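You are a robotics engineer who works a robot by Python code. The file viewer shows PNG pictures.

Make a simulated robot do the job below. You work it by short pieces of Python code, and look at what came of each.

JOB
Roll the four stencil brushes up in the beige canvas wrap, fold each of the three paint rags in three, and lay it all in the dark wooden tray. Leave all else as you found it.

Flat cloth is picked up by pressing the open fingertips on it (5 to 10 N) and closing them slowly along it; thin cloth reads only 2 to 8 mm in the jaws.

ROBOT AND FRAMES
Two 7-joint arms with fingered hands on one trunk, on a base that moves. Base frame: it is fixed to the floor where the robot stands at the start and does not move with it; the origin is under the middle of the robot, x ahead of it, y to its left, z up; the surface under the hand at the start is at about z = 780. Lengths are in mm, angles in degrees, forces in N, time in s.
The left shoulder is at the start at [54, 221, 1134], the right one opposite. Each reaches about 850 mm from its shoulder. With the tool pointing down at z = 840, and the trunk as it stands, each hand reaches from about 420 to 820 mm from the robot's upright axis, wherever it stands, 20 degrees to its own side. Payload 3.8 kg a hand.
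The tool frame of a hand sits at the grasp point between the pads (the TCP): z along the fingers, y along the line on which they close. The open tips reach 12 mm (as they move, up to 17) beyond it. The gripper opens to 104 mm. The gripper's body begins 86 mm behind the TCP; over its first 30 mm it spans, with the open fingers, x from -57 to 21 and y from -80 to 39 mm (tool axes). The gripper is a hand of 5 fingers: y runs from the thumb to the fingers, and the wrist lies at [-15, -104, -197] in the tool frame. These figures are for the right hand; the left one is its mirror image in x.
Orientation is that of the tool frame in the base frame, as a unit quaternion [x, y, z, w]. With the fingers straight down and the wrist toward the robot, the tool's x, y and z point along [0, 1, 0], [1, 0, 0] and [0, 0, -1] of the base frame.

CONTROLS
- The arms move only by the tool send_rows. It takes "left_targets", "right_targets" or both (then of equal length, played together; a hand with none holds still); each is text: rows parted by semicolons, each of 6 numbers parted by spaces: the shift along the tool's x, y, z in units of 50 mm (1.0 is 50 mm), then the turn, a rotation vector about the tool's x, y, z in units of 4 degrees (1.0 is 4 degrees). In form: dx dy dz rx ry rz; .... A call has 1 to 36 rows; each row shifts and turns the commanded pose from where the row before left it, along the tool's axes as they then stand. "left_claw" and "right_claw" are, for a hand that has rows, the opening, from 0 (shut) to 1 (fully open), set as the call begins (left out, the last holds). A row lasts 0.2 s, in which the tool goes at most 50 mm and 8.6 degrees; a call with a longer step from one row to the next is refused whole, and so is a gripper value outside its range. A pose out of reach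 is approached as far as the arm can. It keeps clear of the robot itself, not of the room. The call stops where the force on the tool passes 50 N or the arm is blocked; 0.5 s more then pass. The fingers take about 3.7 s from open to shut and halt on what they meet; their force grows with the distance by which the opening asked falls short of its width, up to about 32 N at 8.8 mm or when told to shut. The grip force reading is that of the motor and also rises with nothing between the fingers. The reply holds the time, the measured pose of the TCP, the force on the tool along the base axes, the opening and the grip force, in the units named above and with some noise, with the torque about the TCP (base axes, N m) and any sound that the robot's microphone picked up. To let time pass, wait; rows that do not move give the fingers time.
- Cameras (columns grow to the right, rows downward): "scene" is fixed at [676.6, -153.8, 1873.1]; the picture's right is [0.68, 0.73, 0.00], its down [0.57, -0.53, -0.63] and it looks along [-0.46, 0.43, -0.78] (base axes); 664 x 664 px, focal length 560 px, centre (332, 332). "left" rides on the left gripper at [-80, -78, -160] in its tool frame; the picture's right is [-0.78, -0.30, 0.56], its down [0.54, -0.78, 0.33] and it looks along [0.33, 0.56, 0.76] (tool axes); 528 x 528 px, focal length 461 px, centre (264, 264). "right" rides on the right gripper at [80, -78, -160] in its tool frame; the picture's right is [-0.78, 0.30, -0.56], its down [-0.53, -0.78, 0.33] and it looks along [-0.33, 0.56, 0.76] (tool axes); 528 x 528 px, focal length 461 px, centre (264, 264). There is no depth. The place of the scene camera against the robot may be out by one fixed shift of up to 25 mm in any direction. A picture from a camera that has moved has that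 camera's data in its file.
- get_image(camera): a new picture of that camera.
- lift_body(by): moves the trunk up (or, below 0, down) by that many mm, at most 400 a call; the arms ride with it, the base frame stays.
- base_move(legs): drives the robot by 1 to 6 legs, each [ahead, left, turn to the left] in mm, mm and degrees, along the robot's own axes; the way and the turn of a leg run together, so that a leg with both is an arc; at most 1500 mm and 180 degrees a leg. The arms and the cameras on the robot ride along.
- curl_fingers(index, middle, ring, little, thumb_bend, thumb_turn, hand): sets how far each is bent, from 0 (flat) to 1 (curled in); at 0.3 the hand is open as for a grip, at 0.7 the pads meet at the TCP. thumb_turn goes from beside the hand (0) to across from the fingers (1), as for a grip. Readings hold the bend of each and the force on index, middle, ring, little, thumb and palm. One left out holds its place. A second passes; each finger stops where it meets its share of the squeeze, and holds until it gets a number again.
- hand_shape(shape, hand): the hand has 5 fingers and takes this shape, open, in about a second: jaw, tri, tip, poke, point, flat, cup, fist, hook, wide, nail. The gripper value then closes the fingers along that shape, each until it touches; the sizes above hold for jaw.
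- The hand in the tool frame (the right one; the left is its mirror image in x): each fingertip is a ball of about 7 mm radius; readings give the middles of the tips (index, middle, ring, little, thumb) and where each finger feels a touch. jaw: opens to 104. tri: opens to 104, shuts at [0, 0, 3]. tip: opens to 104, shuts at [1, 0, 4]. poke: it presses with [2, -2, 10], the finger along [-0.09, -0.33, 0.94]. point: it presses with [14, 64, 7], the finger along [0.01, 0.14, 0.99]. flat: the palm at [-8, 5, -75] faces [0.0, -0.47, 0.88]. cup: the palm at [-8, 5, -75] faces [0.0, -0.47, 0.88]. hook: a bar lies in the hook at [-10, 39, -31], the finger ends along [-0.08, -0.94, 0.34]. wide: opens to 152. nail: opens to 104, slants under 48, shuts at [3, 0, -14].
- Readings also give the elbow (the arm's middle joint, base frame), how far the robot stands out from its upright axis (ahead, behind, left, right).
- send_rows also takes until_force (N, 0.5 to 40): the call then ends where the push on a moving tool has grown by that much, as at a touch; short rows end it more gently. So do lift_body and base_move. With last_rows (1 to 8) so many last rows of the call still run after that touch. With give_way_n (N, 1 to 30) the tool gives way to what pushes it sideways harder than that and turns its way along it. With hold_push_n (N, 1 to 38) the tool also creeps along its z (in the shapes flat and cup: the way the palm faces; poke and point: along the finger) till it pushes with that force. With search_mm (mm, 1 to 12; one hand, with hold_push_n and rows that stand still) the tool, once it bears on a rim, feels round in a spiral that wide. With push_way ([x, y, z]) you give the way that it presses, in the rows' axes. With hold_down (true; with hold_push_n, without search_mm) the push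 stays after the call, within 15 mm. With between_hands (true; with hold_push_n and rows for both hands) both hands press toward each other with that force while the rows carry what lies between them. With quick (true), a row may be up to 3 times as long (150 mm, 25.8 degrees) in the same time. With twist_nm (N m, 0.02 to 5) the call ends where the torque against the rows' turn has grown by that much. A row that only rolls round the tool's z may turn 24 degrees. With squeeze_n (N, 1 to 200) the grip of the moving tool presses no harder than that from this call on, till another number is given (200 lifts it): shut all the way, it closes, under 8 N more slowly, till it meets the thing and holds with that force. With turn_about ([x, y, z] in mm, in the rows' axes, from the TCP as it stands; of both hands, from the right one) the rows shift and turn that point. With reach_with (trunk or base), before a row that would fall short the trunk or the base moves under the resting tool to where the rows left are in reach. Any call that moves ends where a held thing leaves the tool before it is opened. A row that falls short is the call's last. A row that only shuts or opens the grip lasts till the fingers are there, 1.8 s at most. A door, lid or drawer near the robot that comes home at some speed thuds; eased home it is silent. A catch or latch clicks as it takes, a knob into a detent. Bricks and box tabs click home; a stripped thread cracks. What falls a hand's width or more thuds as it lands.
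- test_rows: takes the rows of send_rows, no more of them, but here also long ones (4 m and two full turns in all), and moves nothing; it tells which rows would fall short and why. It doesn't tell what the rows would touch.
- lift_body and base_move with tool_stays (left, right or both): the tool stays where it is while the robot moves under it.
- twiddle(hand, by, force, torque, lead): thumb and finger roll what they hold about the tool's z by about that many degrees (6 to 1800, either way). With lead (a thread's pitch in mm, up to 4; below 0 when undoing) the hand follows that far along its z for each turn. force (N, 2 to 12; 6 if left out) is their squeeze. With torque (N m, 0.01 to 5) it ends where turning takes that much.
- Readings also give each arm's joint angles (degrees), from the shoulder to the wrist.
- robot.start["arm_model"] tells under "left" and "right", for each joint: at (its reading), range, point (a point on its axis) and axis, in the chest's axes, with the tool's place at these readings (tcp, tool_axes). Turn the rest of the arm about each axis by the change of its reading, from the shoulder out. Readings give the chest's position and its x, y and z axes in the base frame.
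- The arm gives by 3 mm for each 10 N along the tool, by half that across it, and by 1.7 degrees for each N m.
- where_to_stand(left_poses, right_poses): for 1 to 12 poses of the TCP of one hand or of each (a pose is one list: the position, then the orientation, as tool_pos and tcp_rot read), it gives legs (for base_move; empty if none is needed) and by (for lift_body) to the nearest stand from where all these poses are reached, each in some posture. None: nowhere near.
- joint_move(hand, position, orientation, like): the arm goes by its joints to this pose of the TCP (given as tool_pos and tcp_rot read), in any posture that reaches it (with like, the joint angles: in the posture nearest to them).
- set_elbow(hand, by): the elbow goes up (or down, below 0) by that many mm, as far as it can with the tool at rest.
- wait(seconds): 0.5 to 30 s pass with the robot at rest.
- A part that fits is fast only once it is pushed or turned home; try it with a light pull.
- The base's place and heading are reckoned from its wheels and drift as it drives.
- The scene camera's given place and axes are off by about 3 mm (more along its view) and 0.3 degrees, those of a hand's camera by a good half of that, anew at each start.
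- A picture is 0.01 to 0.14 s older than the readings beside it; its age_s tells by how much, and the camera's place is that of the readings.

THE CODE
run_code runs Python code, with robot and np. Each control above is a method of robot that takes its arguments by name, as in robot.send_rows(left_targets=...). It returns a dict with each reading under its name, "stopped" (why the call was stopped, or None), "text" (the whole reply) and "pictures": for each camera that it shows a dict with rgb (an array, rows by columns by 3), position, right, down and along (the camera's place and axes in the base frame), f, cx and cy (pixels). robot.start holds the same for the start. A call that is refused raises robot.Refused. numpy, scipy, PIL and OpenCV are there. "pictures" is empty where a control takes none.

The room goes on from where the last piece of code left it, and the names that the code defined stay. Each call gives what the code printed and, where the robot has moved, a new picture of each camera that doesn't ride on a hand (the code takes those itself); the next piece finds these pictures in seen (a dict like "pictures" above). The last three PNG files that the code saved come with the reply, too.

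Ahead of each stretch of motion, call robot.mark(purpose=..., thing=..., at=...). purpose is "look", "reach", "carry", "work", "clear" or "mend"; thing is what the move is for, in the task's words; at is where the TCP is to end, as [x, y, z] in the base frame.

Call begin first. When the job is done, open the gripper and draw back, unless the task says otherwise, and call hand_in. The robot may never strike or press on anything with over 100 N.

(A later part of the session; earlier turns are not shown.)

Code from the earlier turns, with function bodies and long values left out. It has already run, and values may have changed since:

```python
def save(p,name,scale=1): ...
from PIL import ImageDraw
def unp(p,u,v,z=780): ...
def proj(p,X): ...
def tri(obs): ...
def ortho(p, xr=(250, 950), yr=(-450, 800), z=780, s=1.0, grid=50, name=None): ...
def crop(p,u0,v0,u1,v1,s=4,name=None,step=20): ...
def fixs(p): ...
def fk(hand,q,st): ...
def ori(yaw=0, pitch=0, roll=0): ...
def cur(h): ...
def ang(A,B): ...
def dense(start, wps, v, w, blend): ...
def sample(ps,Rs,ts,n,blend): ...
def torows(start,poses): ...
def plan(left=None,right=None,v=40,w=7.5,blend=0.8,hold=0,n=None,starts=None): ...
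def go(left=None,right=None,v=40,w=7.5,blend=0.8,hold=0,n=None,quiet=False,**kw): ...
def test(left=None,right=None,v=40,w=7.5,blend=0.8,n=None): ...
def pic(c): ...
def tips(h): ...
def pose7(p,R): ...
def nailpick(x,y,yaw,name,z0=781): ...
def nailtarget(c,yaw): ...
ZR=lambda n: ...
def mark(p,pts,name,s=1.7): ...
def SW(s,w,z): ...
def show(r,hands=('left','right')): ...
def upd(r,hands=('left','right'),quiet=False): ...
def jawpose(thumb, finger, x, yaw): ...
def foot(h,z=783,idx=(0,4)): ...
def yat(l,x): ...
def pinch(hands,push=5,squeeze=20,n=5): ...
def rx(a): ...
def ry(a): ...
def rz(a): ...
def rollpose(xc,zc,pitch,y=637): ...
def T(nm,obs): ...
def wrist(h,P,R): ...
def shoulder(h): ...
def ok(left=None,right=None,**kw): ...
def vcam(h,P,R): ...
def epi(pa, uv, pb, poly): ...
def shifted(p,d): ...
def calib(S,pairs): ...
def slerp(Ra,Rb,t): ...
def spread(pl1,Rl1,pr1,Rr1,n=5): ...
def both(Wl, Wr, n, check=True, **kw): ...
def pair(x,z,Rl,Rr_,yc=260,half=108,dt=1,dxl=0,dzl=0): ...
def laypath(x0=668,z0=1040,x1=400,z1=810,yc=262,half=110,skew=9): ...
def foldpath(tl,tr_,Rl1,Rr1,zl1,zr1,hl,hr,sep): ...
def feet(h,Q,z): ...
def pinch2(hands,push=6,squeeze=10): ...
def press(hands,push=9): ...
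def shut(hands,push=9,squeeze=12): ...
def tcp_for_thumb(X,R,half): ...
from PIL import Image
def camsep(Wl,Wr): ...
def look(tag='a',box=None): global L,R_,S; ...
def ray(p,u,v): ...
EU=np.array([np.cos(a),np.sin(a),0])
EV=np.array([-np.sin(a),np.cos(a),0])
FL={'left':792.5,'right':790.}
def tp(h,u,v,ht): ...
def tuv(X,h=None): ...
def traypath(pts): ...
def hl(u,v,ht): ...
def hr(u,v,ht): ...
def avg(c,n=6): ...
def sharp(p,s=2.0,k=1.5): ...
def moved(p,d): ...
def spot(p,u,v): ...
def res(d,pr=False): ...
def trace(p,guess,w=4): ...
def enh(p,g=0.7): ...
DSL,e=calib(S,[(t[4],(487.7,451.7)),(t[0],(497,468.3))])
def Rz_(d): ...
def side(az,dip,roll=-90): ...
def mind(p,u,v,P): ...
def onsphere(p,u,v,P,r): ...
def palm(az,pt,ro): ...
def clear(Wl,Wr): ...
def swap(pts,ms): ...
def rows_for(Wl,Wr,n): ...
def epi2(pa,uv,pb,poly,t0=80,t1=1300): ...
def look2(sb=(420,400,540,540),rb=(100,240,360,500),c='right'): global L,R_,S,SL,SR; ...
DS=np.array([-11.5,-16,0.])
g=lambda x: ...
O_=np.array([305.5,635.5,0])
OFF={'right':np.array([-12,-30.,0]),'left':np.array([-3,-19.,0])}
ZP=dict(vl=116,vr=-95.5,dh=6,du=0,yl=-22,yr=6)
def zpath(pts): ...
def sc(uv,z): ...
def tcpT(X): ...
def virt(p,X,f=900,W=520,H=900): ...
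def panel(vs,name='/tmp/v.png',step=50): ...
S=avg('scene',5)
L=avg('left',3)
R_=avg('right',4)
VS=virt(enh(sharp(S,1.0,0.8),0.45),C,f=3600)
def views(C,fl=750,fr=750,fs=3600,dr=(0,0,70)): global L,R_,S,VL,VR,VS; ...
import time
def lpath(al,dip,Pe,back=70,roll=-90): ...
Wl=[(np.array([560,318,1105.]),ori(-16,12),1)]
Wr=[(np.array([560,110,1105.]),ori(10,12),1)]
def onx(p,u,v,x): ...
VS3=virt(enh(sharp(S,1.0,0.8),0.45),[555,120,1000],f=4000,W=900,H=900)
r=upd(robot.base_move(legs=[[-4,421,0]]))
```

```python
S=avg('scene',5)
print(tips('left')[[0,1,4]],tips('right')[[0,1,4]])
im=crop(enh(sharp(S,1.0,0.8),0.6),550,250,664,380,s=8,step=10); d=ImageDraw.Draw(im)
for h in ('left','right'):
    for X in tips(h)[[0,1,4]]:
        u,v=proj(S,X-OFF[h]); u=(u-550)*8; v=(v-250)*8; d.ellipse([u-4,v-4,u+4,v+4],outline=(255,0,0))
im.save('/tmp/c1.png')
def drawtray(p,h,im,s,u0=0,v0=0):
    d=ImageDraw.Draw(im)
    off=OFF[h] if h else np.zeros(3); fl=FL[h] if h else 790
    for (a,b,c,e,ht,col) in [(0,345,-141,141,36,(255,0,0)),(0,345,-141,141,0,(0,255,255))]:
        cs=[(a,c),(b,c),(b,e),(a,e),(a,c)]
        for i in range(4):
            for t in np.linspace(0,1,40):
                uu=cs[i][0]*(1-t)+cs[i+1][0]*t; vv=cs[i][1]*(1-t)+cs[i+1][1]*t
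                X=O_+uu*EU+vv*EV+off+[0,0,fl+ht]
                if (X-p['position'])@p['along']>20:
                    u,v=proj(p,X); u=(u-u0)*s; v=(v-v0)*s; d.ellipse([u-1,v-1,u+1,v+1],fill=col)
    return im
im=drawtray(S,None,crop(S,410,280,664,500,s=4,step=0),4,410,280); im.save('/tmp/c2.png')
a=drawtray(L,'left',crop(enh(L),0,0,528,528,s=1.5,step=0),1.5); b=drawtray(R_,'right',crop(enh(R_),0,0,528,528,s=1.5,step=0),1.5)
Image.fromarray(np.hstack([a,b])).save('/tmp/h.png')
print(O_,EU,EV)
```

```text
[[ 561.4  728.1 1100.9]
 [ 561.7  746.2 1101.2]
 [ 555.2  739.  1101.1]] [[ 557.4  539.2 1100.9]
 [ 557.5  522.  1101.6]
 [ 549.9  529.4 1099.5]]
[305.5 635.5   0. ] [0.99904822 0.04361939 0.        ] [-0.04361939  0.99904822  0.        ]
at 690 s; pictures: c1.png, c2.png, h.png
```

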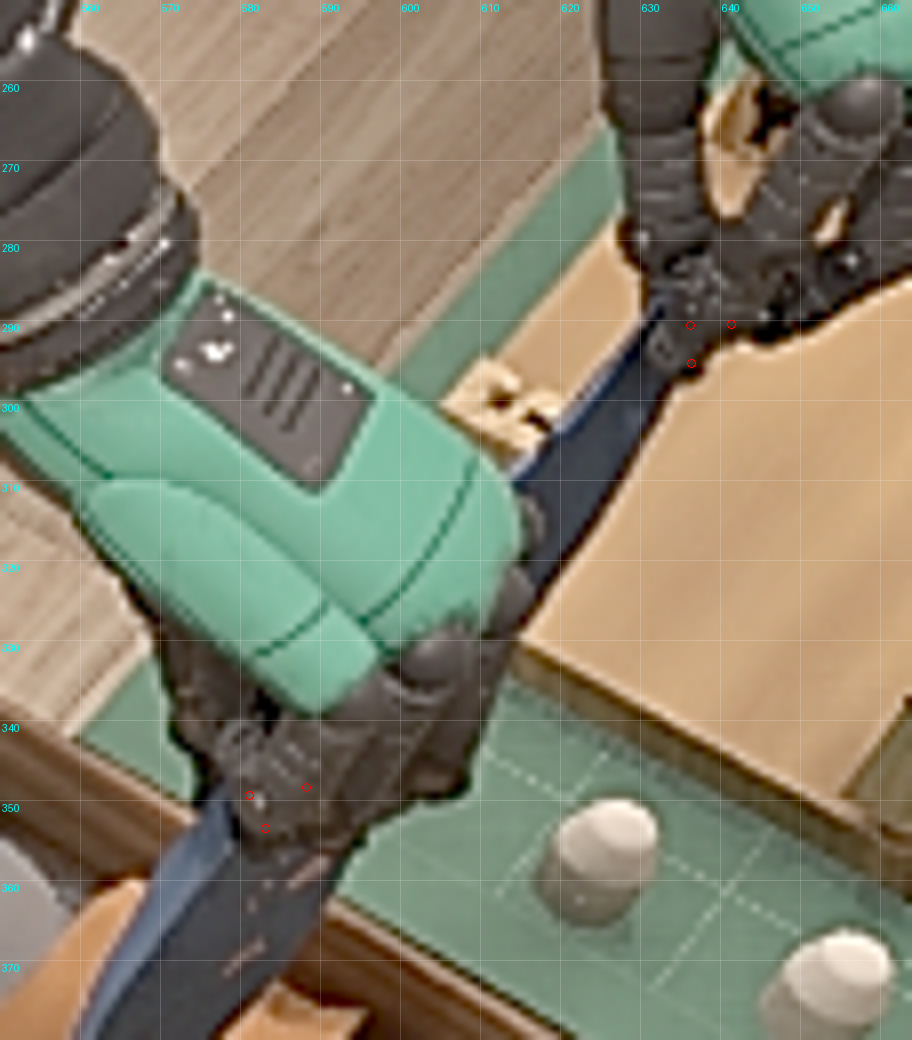

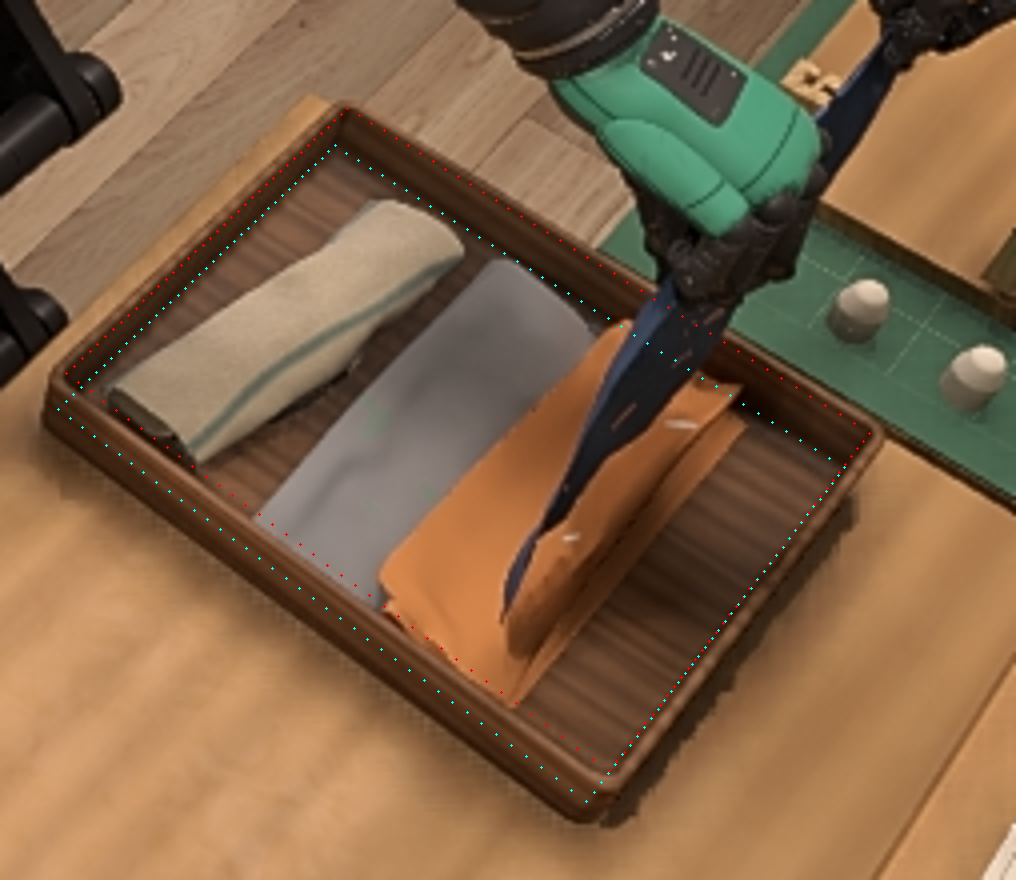

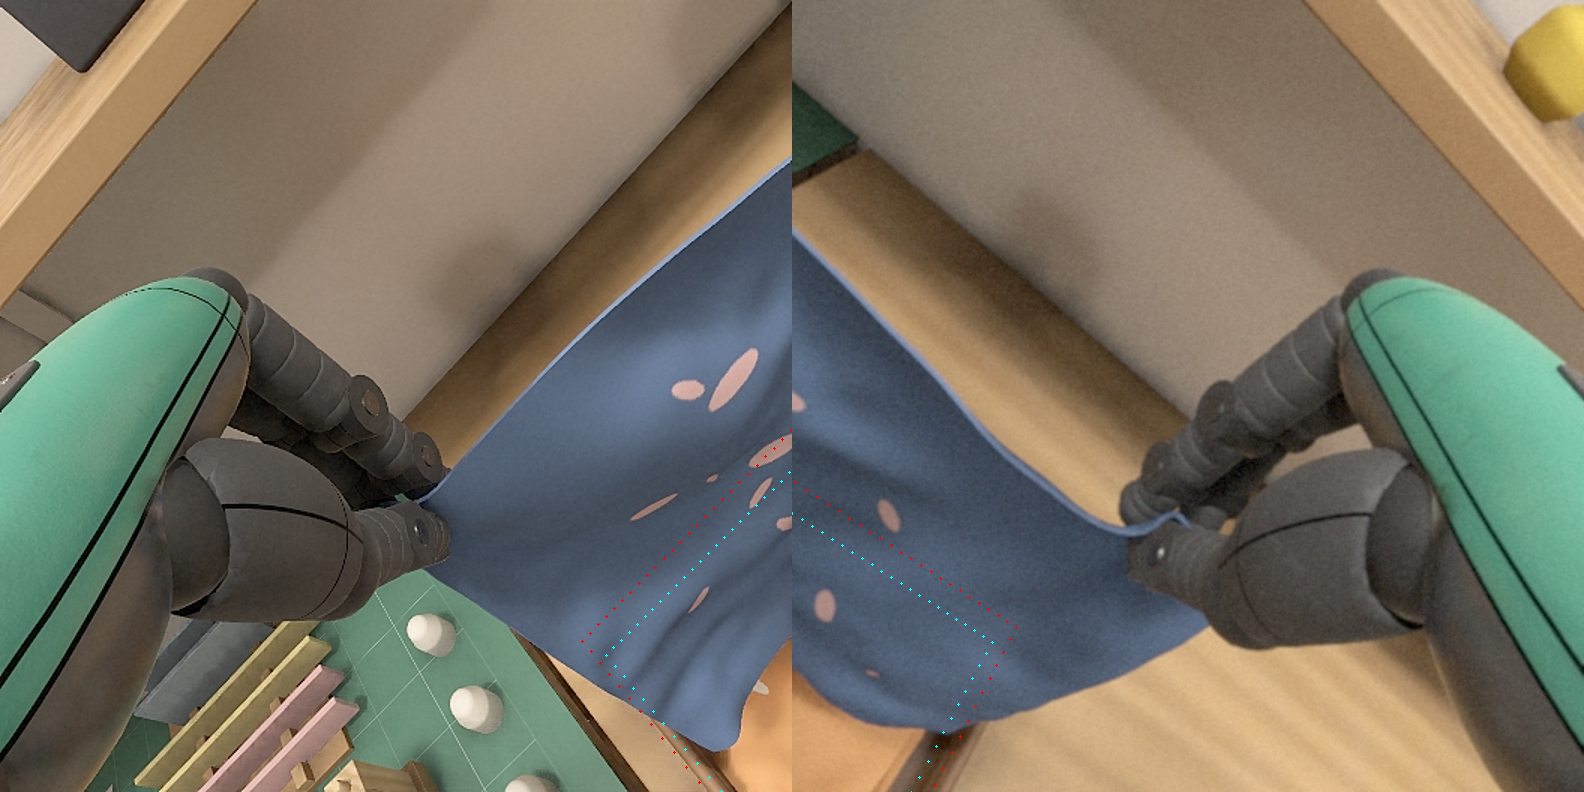

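```python
OFF['left']=np.array([-1,-26,0.]); OFF['right']=np.array([-9,-31,0.])
ZP.update(vl=113,vr=-92,dh=0,du=0,yl=-17,yr=8)
print(tuv(cur('left')[0],'left'),tuv(cur('right')[0],'right'))
Wl,Wr=zpath([(322,288,12,1)])
print(Wl[0][0],Wr[0][0],np.linalg.norm(Wl[0][0]-Wr[0][0]),clear(Wl,Wr))
robot.mark(purpose='carry',thing='blue paint rag',at=Wr[0][0].round().tolist())
r=both(Wl,Wr,8)
time.sleep(2)
def tl():
    global S,L,R_
    S=avg('scene',4); L=avg('left',2); R_=avg('right',3)
    drawtray(S,None,crop(enh(sharp(S,1.0,0.6),0.75),470,320,664,500,s=5.5,step=0),5.5,470,320).save('/tmp/s.png')
    a=drawtray(L,'left',crop(enh(L),0,0,528,528,s=1.5,step=0),1.5); b=drawtray(R_,'right',crop(enh(R_),0,0,528,528,s=1.5,step=0),1.5)
    Image.fromarray(np.hstack([a,b])).save('/tmp/h.png')
def ss(u,v,ht): return tuv(unp(S,470+u/5.5,320+v/5.5,790+ht))
tl()
```

```text
[259.1 117.4 312.5] [256.4 -85.8 315.2]
[ 621.26453658  736.43789177 1080.5       ] [ 622.20651099  526.63300635 1078.        ] 209.82189414759492 [(101, 7, 7)]
t 692.2 stopped: None
  left [621.2, 735.4, 1080.6] y [ 0.95 -0.25  0.2 ] z [ 0.2  -0.05 -0.98] F [-0.8, 0.2, 0.1] open 0.0 grip 12.2
  right [622.0, 525.7, 1077.9] y [0.96 0.17 0.21] z [ 0.2   0.04 -0.98] F [-0.4, 0.5, -0.1] open 0.0 grip 12.1
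at 695 s; pictures: scene, s.png, h.png
```

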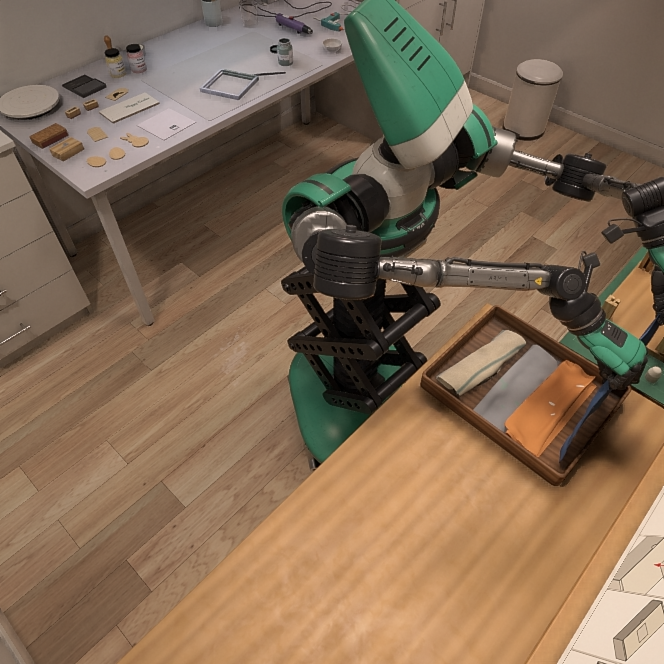

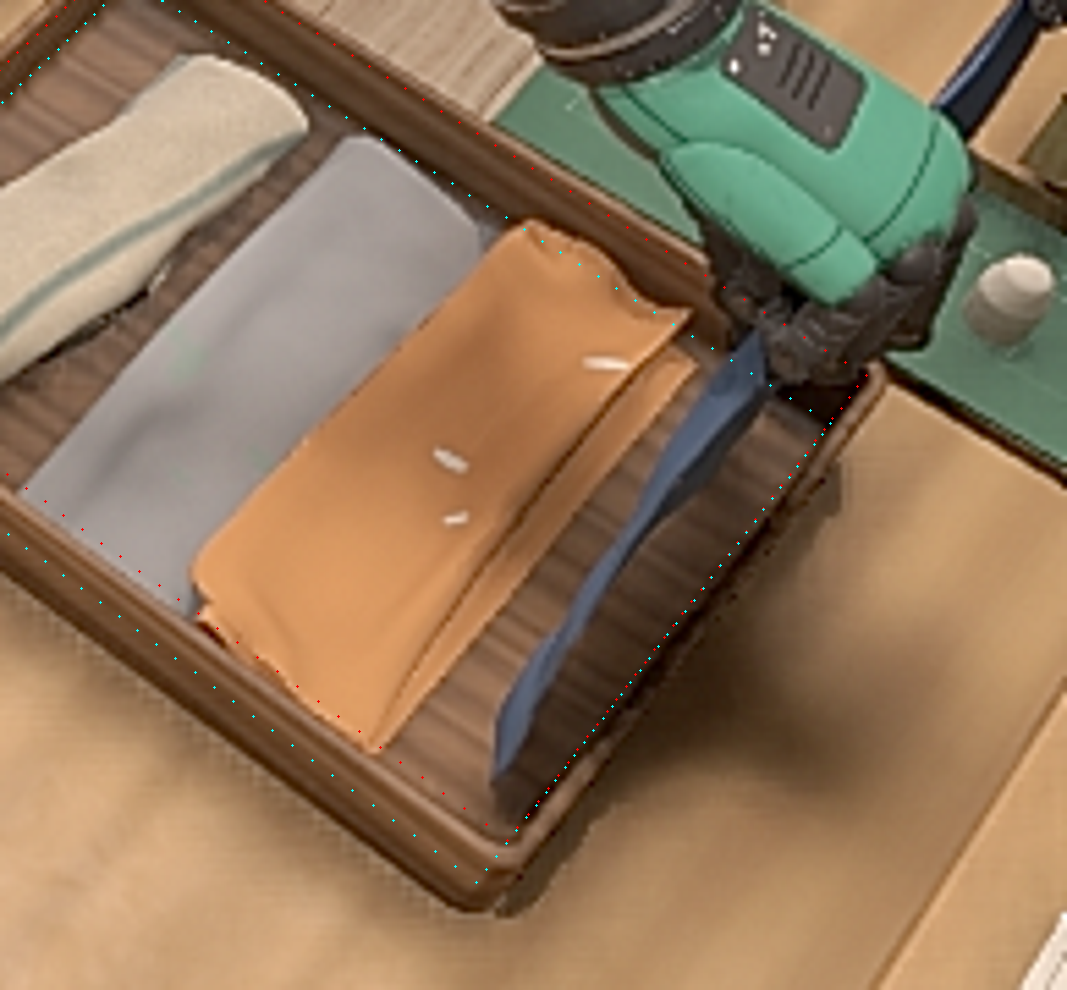

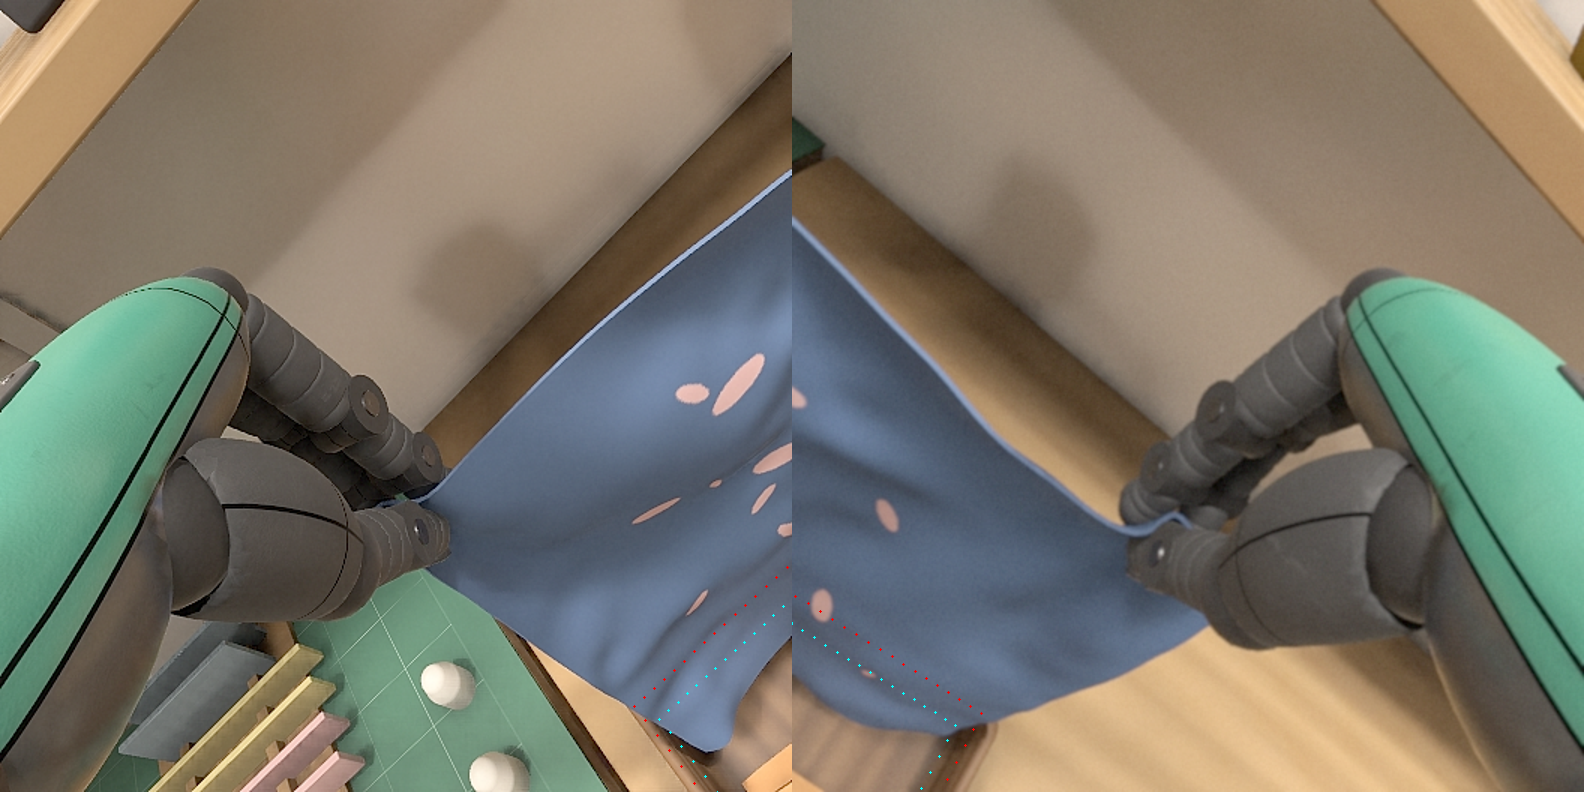

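```python
a=drawtray(L,'left',crop(enh(L,.55),400,440,528,528,s=6,step=10),6,400,440); b=drawtray(R_,'right',crop(enh(sharp(R_,1.5,1),.55),40,440,168,528,s=6,step=10),6,40,440)
Image.fromarray(np.hstack([a,b])).save('/tmp/c1.png')
for ht in (20,35,50): print(ht,ss(497,780,ht),hl(712,750,ht),hr(945,735,ht))
print('orange corner scene',ss(697,365,3),'left cam',hl(742,783,3))
print('orange corner2 scene',ss(690,310,20),'left cam',hl(765,787,20))
```

```text
20 [ 329.5 -112.1   20. ] [310.9 126.2  20. ] [ 331.5 -132.8   20. ]
35 [ 329.9 -121.9   35. ] [306.7 124.   35. ] [ 326.8 -129.    35. ]
50 [ 330.3 -131.7   50. ] [302.4 121.8  50. ] [ 322.1 -125.2   50. ]
orange corner scene [291.6 126.1   3. ] left cam [296.3 127.6   3. ]
orange corner2 scene [277.1 134.6  20. ] left cam [285.  117.9  20. ]
at 695 s; pictures: c1.png
```

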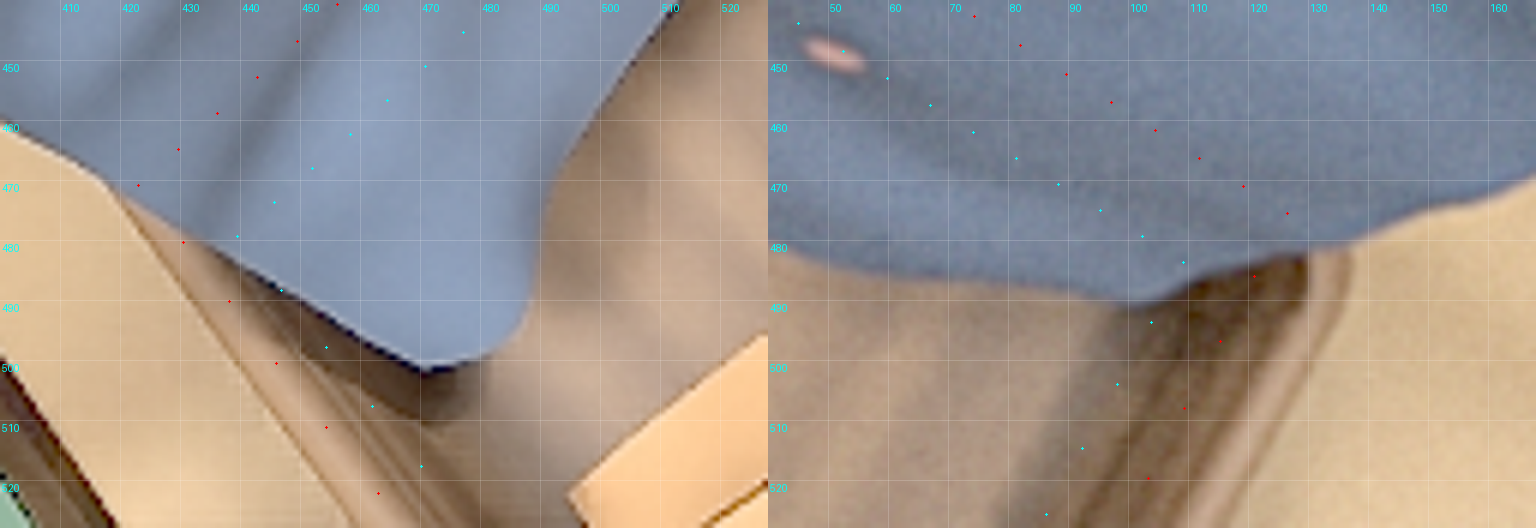

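```python
OFF['left']=np.array([3.5,-28,0.]); OFF['right']=np.array([-12,-36,0.])
ZP.update(vl=111.5,vr=-90.5,dh=-1.5,du=1,yl=-17,yr=8)
Wl,Wr=zpath([(340,268,12,1.6),(339,250,12,1),(307,241,12,1),(271,233,13,1),(246,203,14,1.2)])
print([round(np.linalg.norm(a[0]-b[0])) for a,b in zip(Wl,Wr)],clear(Wl,Wr))
robot.mark(purpose='work',thing='blue paint rag',at=Wr[-1][0].round().tolist())
r=both(Wl,Wr,16)
time.sleep(1); tl()
```

```text
[210, 210, 210, 210, 210] [(101, 7, 7), (101, 7, 7), (101, 7, 7), (102, 7, 7), (103, 7, 7)]
t 698.2 stopped: None
  left [550.4, 729.7, 993.9] y [ 0.94 -0.24  0.24] z [ 0.23 -0.06 -0.97] F [-0.3, -0.3, 0.3] open 0.0 grip 12.1
  right [542.2, 519.8, 994.7] y [0.95 0.18 0.24] z [ 0.23  0.05 -0.97] F [-0.2, 0.4, 0.0] open 0.0 grip 11.7
at 699 s; pictures: scene, s.png, h.png
```

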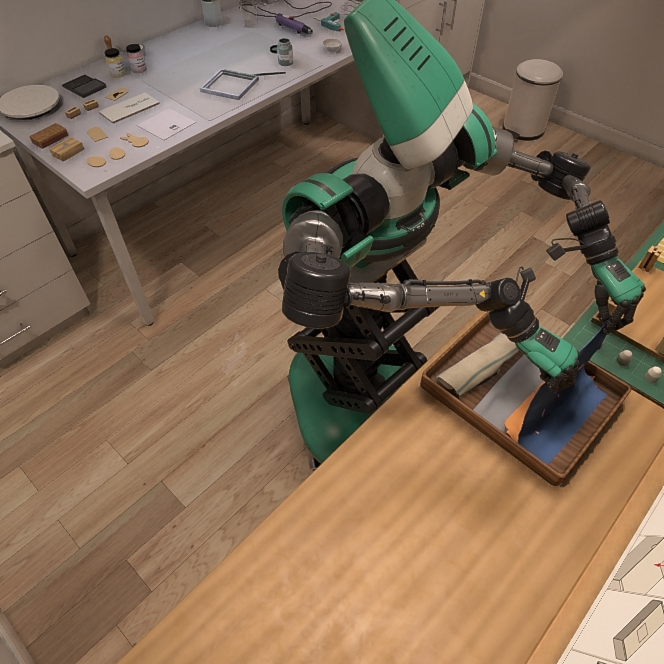

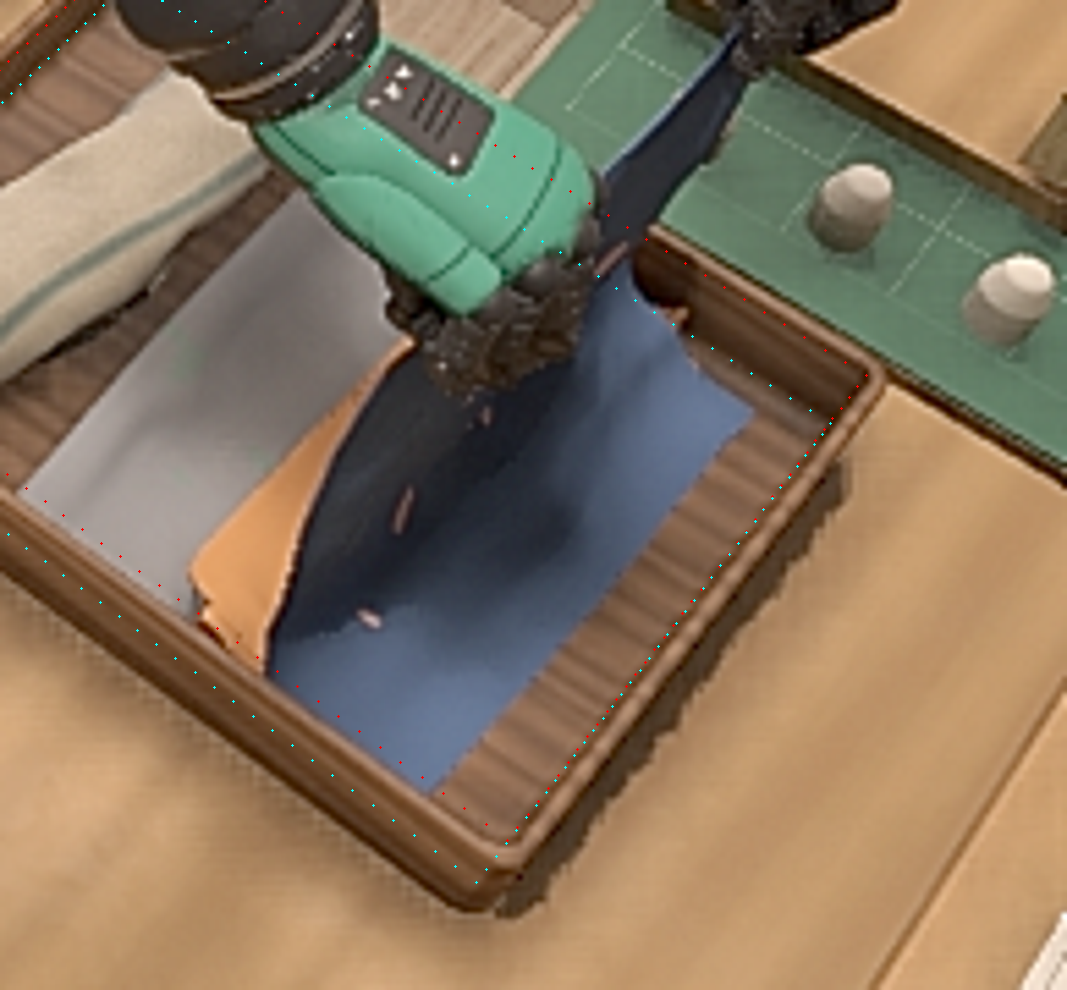

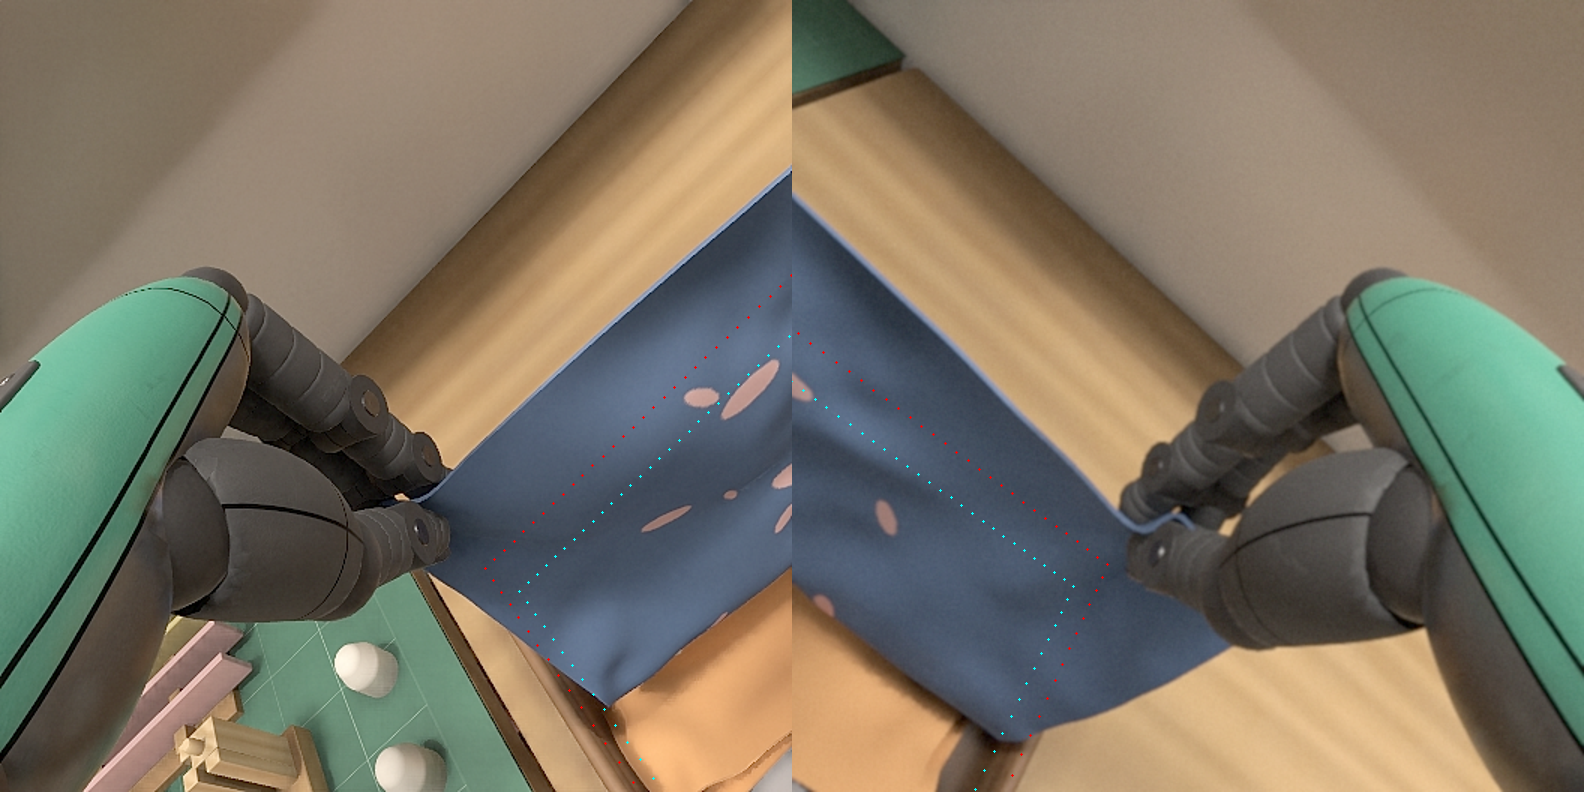

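```python
print('edge',ss(752,412,2),ss(590,610,2),ss(430,792,2))
print('left side',ss(700,372,6),ss(640,290,25),ss(640,290,35))
for ht in (25,35,45): print(ht,'hl',hl(610,706,ht),hl(700,635,ht),'hr',hr(1005,741,ht),hr(1030,739,ht),hr(880,665,ht))
print(tuv(cur('left')[0],'left'),tuv(cur('right')[0],'right'))
a=drawtray(L,'left',crop(enh(L,.55),340,400,528,528,s=4,step=10),4,340,400); b=drawtray(R_,'right',crop(enh(sharp(R_,1.5,1),.55),40,400,228,528,s=4,step=10),4,40,400)
Image.fromarray(np.hstack([a,b])).save('/tmp/c1.png')
```

```text
edge [319.2 121.5   2. ] [317.7  -9.3   2. ] [ 313.5 -122.5    2. ]
left side [294.4 121.2   6. ] [257.6 124.9  25. ] [258.5 116.1  35. ]
25 hl [253.8 132.4  25. ] [250.7  82.1  25. ] hr [ 244.3 -135.1   25. ] [ 250.8 -145.6   25. ] [242.9 -70.1  25. ]
35 hl [249.4 130.4  35. ] [246.4  81.6  35. ] hr [ 240.4 -131.7   35. ] [ 246.6 -141.8   35. ] [239.  -68.8  35. ]
45 hl [244.9 128.3  45. ] [242.   81.1  45. ] hr [ 236.4 -128.3   45. ] [ 242.5 -138.1   45. ] [235.1 -67.4  45. ]
[246.5 111.6 201.4] [245.  -90.5 204.7]
at 699 s; pictures: c1.png
```

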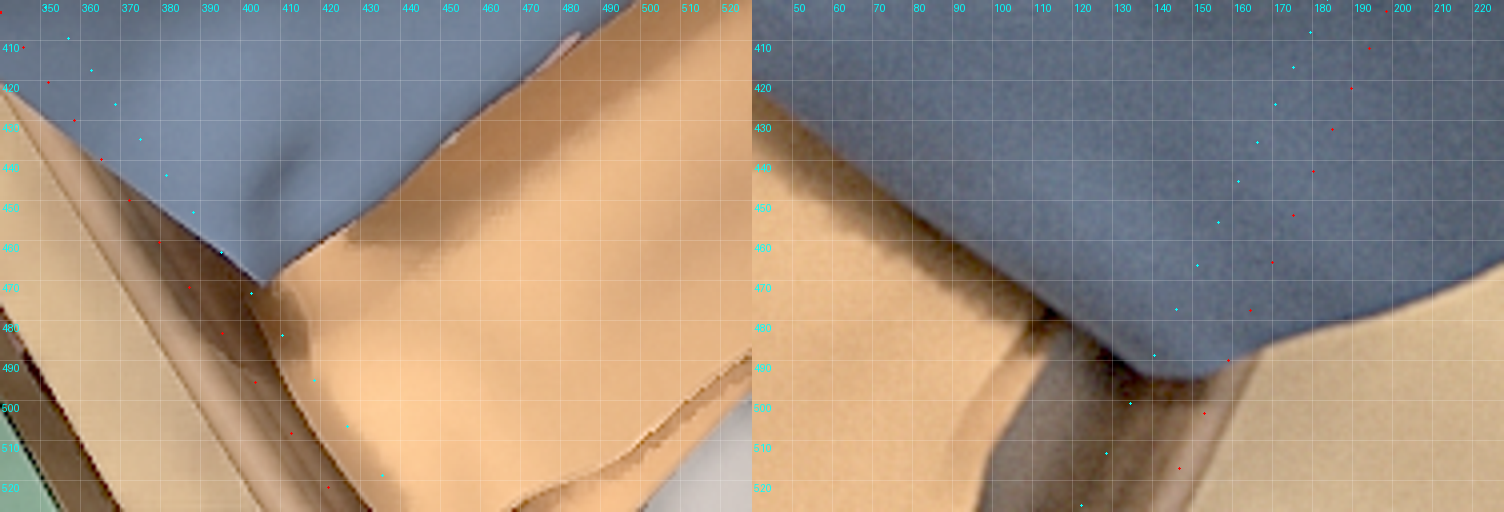

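```python
ZP.update(vl=114.5,vr=-87.5,dh=-0.5,du=2)
Wl,Wr=zpath([(205,185,15,1.3),(224,177,16,0.8),(258,147,18,1.2),(293,113,20,1.2),(320,93,22,1),(352,78,24,1.1)])
print([round(np.linalg.norm(a[0]-b[0])) for a,b in zip(Wl,Wr)],clear(Wl,Wr))
robot.mark(purpose='work',thing='blue paint rag',at=Wr[-1][0].round().tolist())
r=both(Wl,Wr,18)
print(r['left_elbow'],r['right_elbow'])
time.sleep(1); tl()
```

```text
[210, 210, 210, 210, 210, 210] [(105, 7, 7), (106, 7, 7), (108, 7, 7), (109, 7, 7), (111, 7, 7), (113, 7, 7)]
t 703.0 stopped: None
  left [658.7, 736.2, 870.5] y [ 0.88 -0.23  0.41] z [ 0.39 -0.11 -0.91] F [-0.4, 0.3, -0.1] open 0.0 grip 11.7
  right [647.4, 526.1, 868.1] y [0.9  0.17 0.41] z [ 0.4   0.07 -0.91] F [-0.3, 0.4, 0.1] open 0.0 grip 12.3
[243.0, 1010.9, 993.0] [293.1, 256.0, 1163.0]
at 703 s; pictures: scene, s.png, h.png
```

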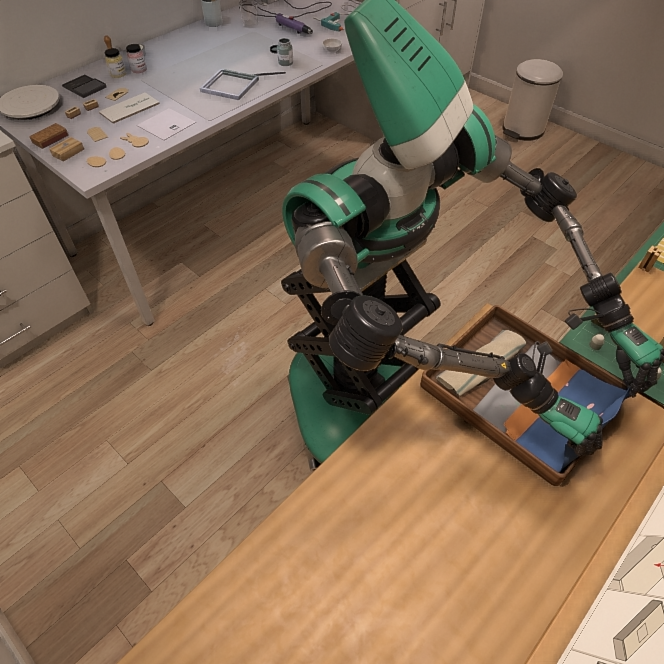

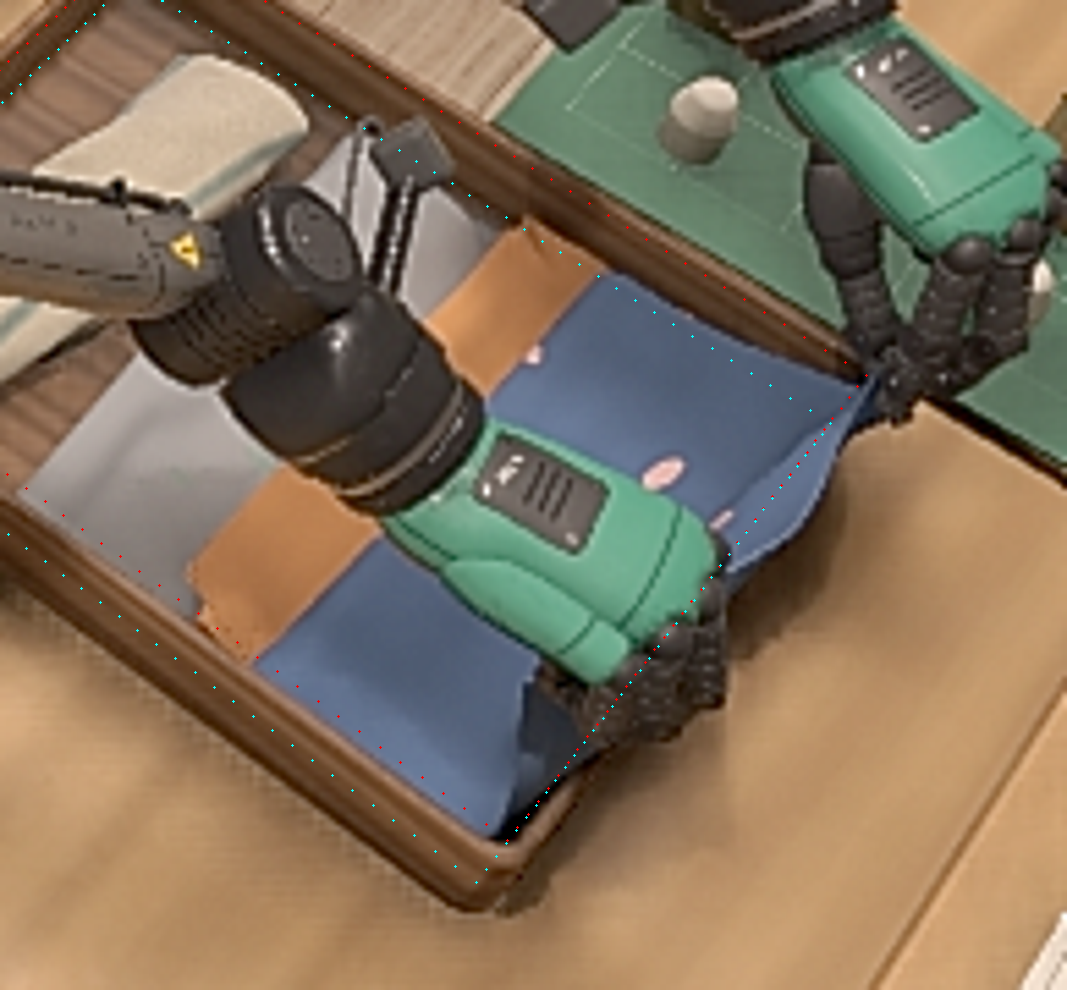

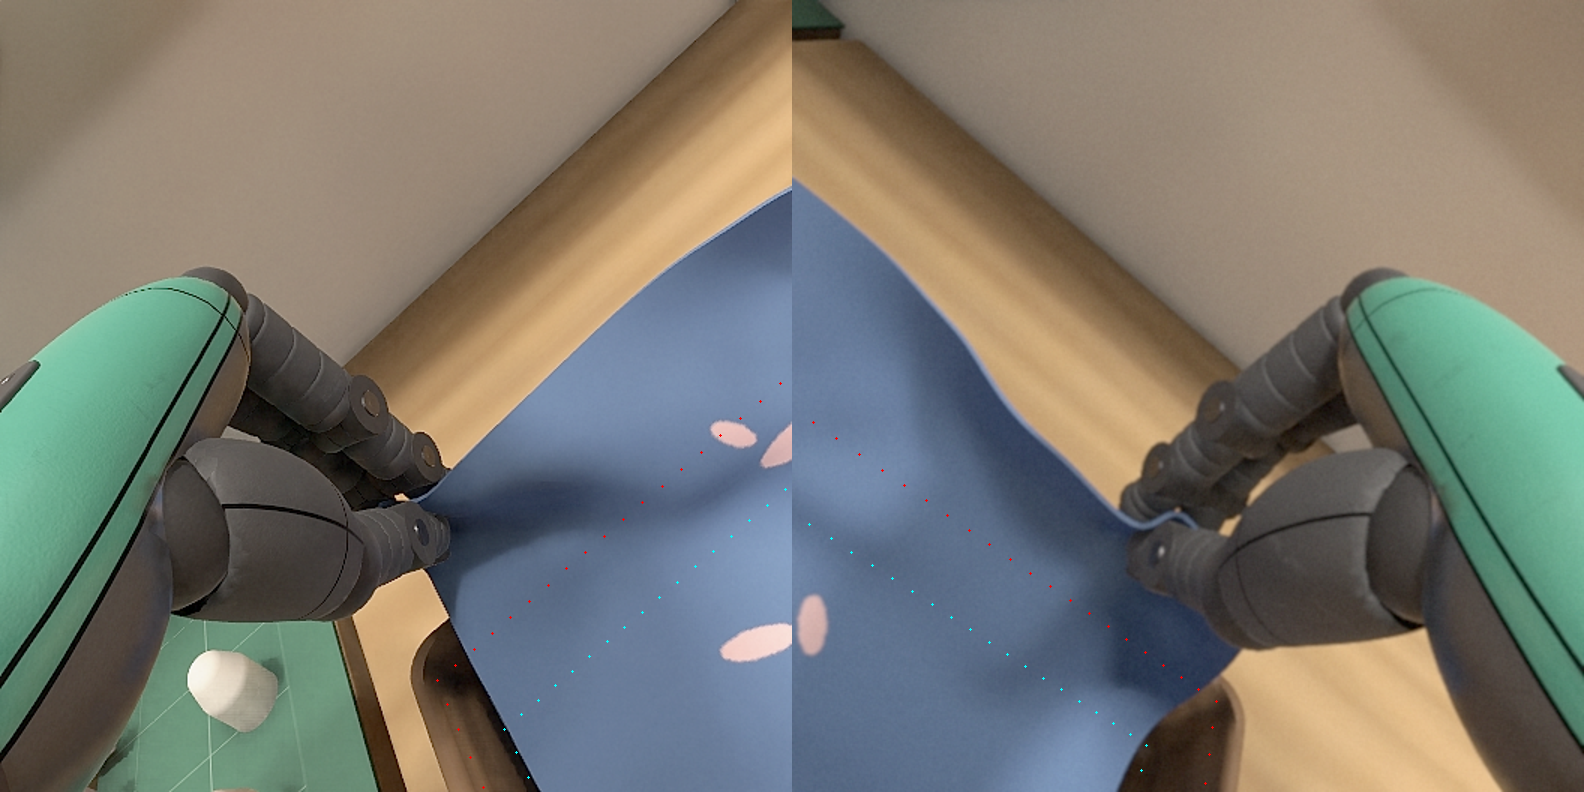

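```python
for ht in (20,28): print(ht,'c1',ss(607,272,ht),ss(490,395,ht),ss(378,537,ht),ss(255,662,ht))
print('left side',ss(740,345,14),ss(800,365,25),ss(860,385,50))
print('right',ss(490,835,15), ss(520,730,60))
for ht in (15,25,35): print(ht,hl(540,790,ht),hl(490,690,ht),hr(1118,790,ht),hr(1150,728,ht))
print(tuv(cur('left')[0],'left'),tuv(cur('right')[0],'right'))
```

```text
20 c1 [242.6 128.   20. ] [239.2  38.5  20. ] [242.  -51.9  20. ] [ 237.6 -133.3   20. ]
28 c1 [243.5 120.9  28. ] [240.   32.2  28. ] [242.8 -57.6  28. ] [ 238.5 -138.4   28. ]
left side [300.2 138.3  14. ] [323.1 136.7  25. ] [345.5 122.2  50. ]
right [ 339.  -130.4   15. ] [ 326.3 -114.7   60. ]
15 [312.9 134.7  15. ] [347.8 134.6  15. ] [ 316.7 -125.9   15. ] [ 339.9 -131.9   15. ]
25 [306.6 131.5  25. ] [339.5 131.3  25. ] [ 310.3 -120.3   25. ] [ 332.2 -125.9   25. ]
35 [300.4 128.2  35. ] [331.3 128.1  35. ] [ 303.9 -114.7   35. ] [ 324.5 -120.    35. ]
[355.  113.3  78. ] [350.4 -88.8  78.1]
at 703 s; pictures: none, as the robot has not moved
```

```python
ZP.update(vl=113,vr=-89,dh=0,du=1)
Wl,Wr=zpath([(336,80,26,1),(310,68,28,1.2),(290,56,31,1),(277,48,33,0.8)])
print([round(np.linalg.norm(a[0]-b[0])) for a,b in zip(Wl,Wr)],clear(Wl,Wr))
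robot.mark(purpose='work',thing='blue paint rag',at=Wr[-1][0].round().tolist())
r=both(Wl,Wr,11)
print(r['left_elbow'],r['right_elbow'])
time.sleep(1); tl()
```

```text
[210, 210, 210, 210] [(115, 7, 7), (116, 7, 7), (119, 7, 7), (120, 7, 7)]
t 705.7 stopped: None
  left [582.0, 732.7, 840.5] y [ 0.81 -0.21  0.54] z [ 0.53 -0.13 -0.84] F [-0.7, 0.1, 0.3] open 0.0 grip 12.0
  right [572.9, 522.8, 838.4] y [0.83 0.15 0.54] z [ 0.53  0.1  -0.84] F [-0.2, 0.4, 0.1] open 0.0 grip 11.8
[176.8, 1040.1, 959.0] [267.0, 217.1, 1120.0]
at 706 s; pictures: scene, s.png, h.png
```

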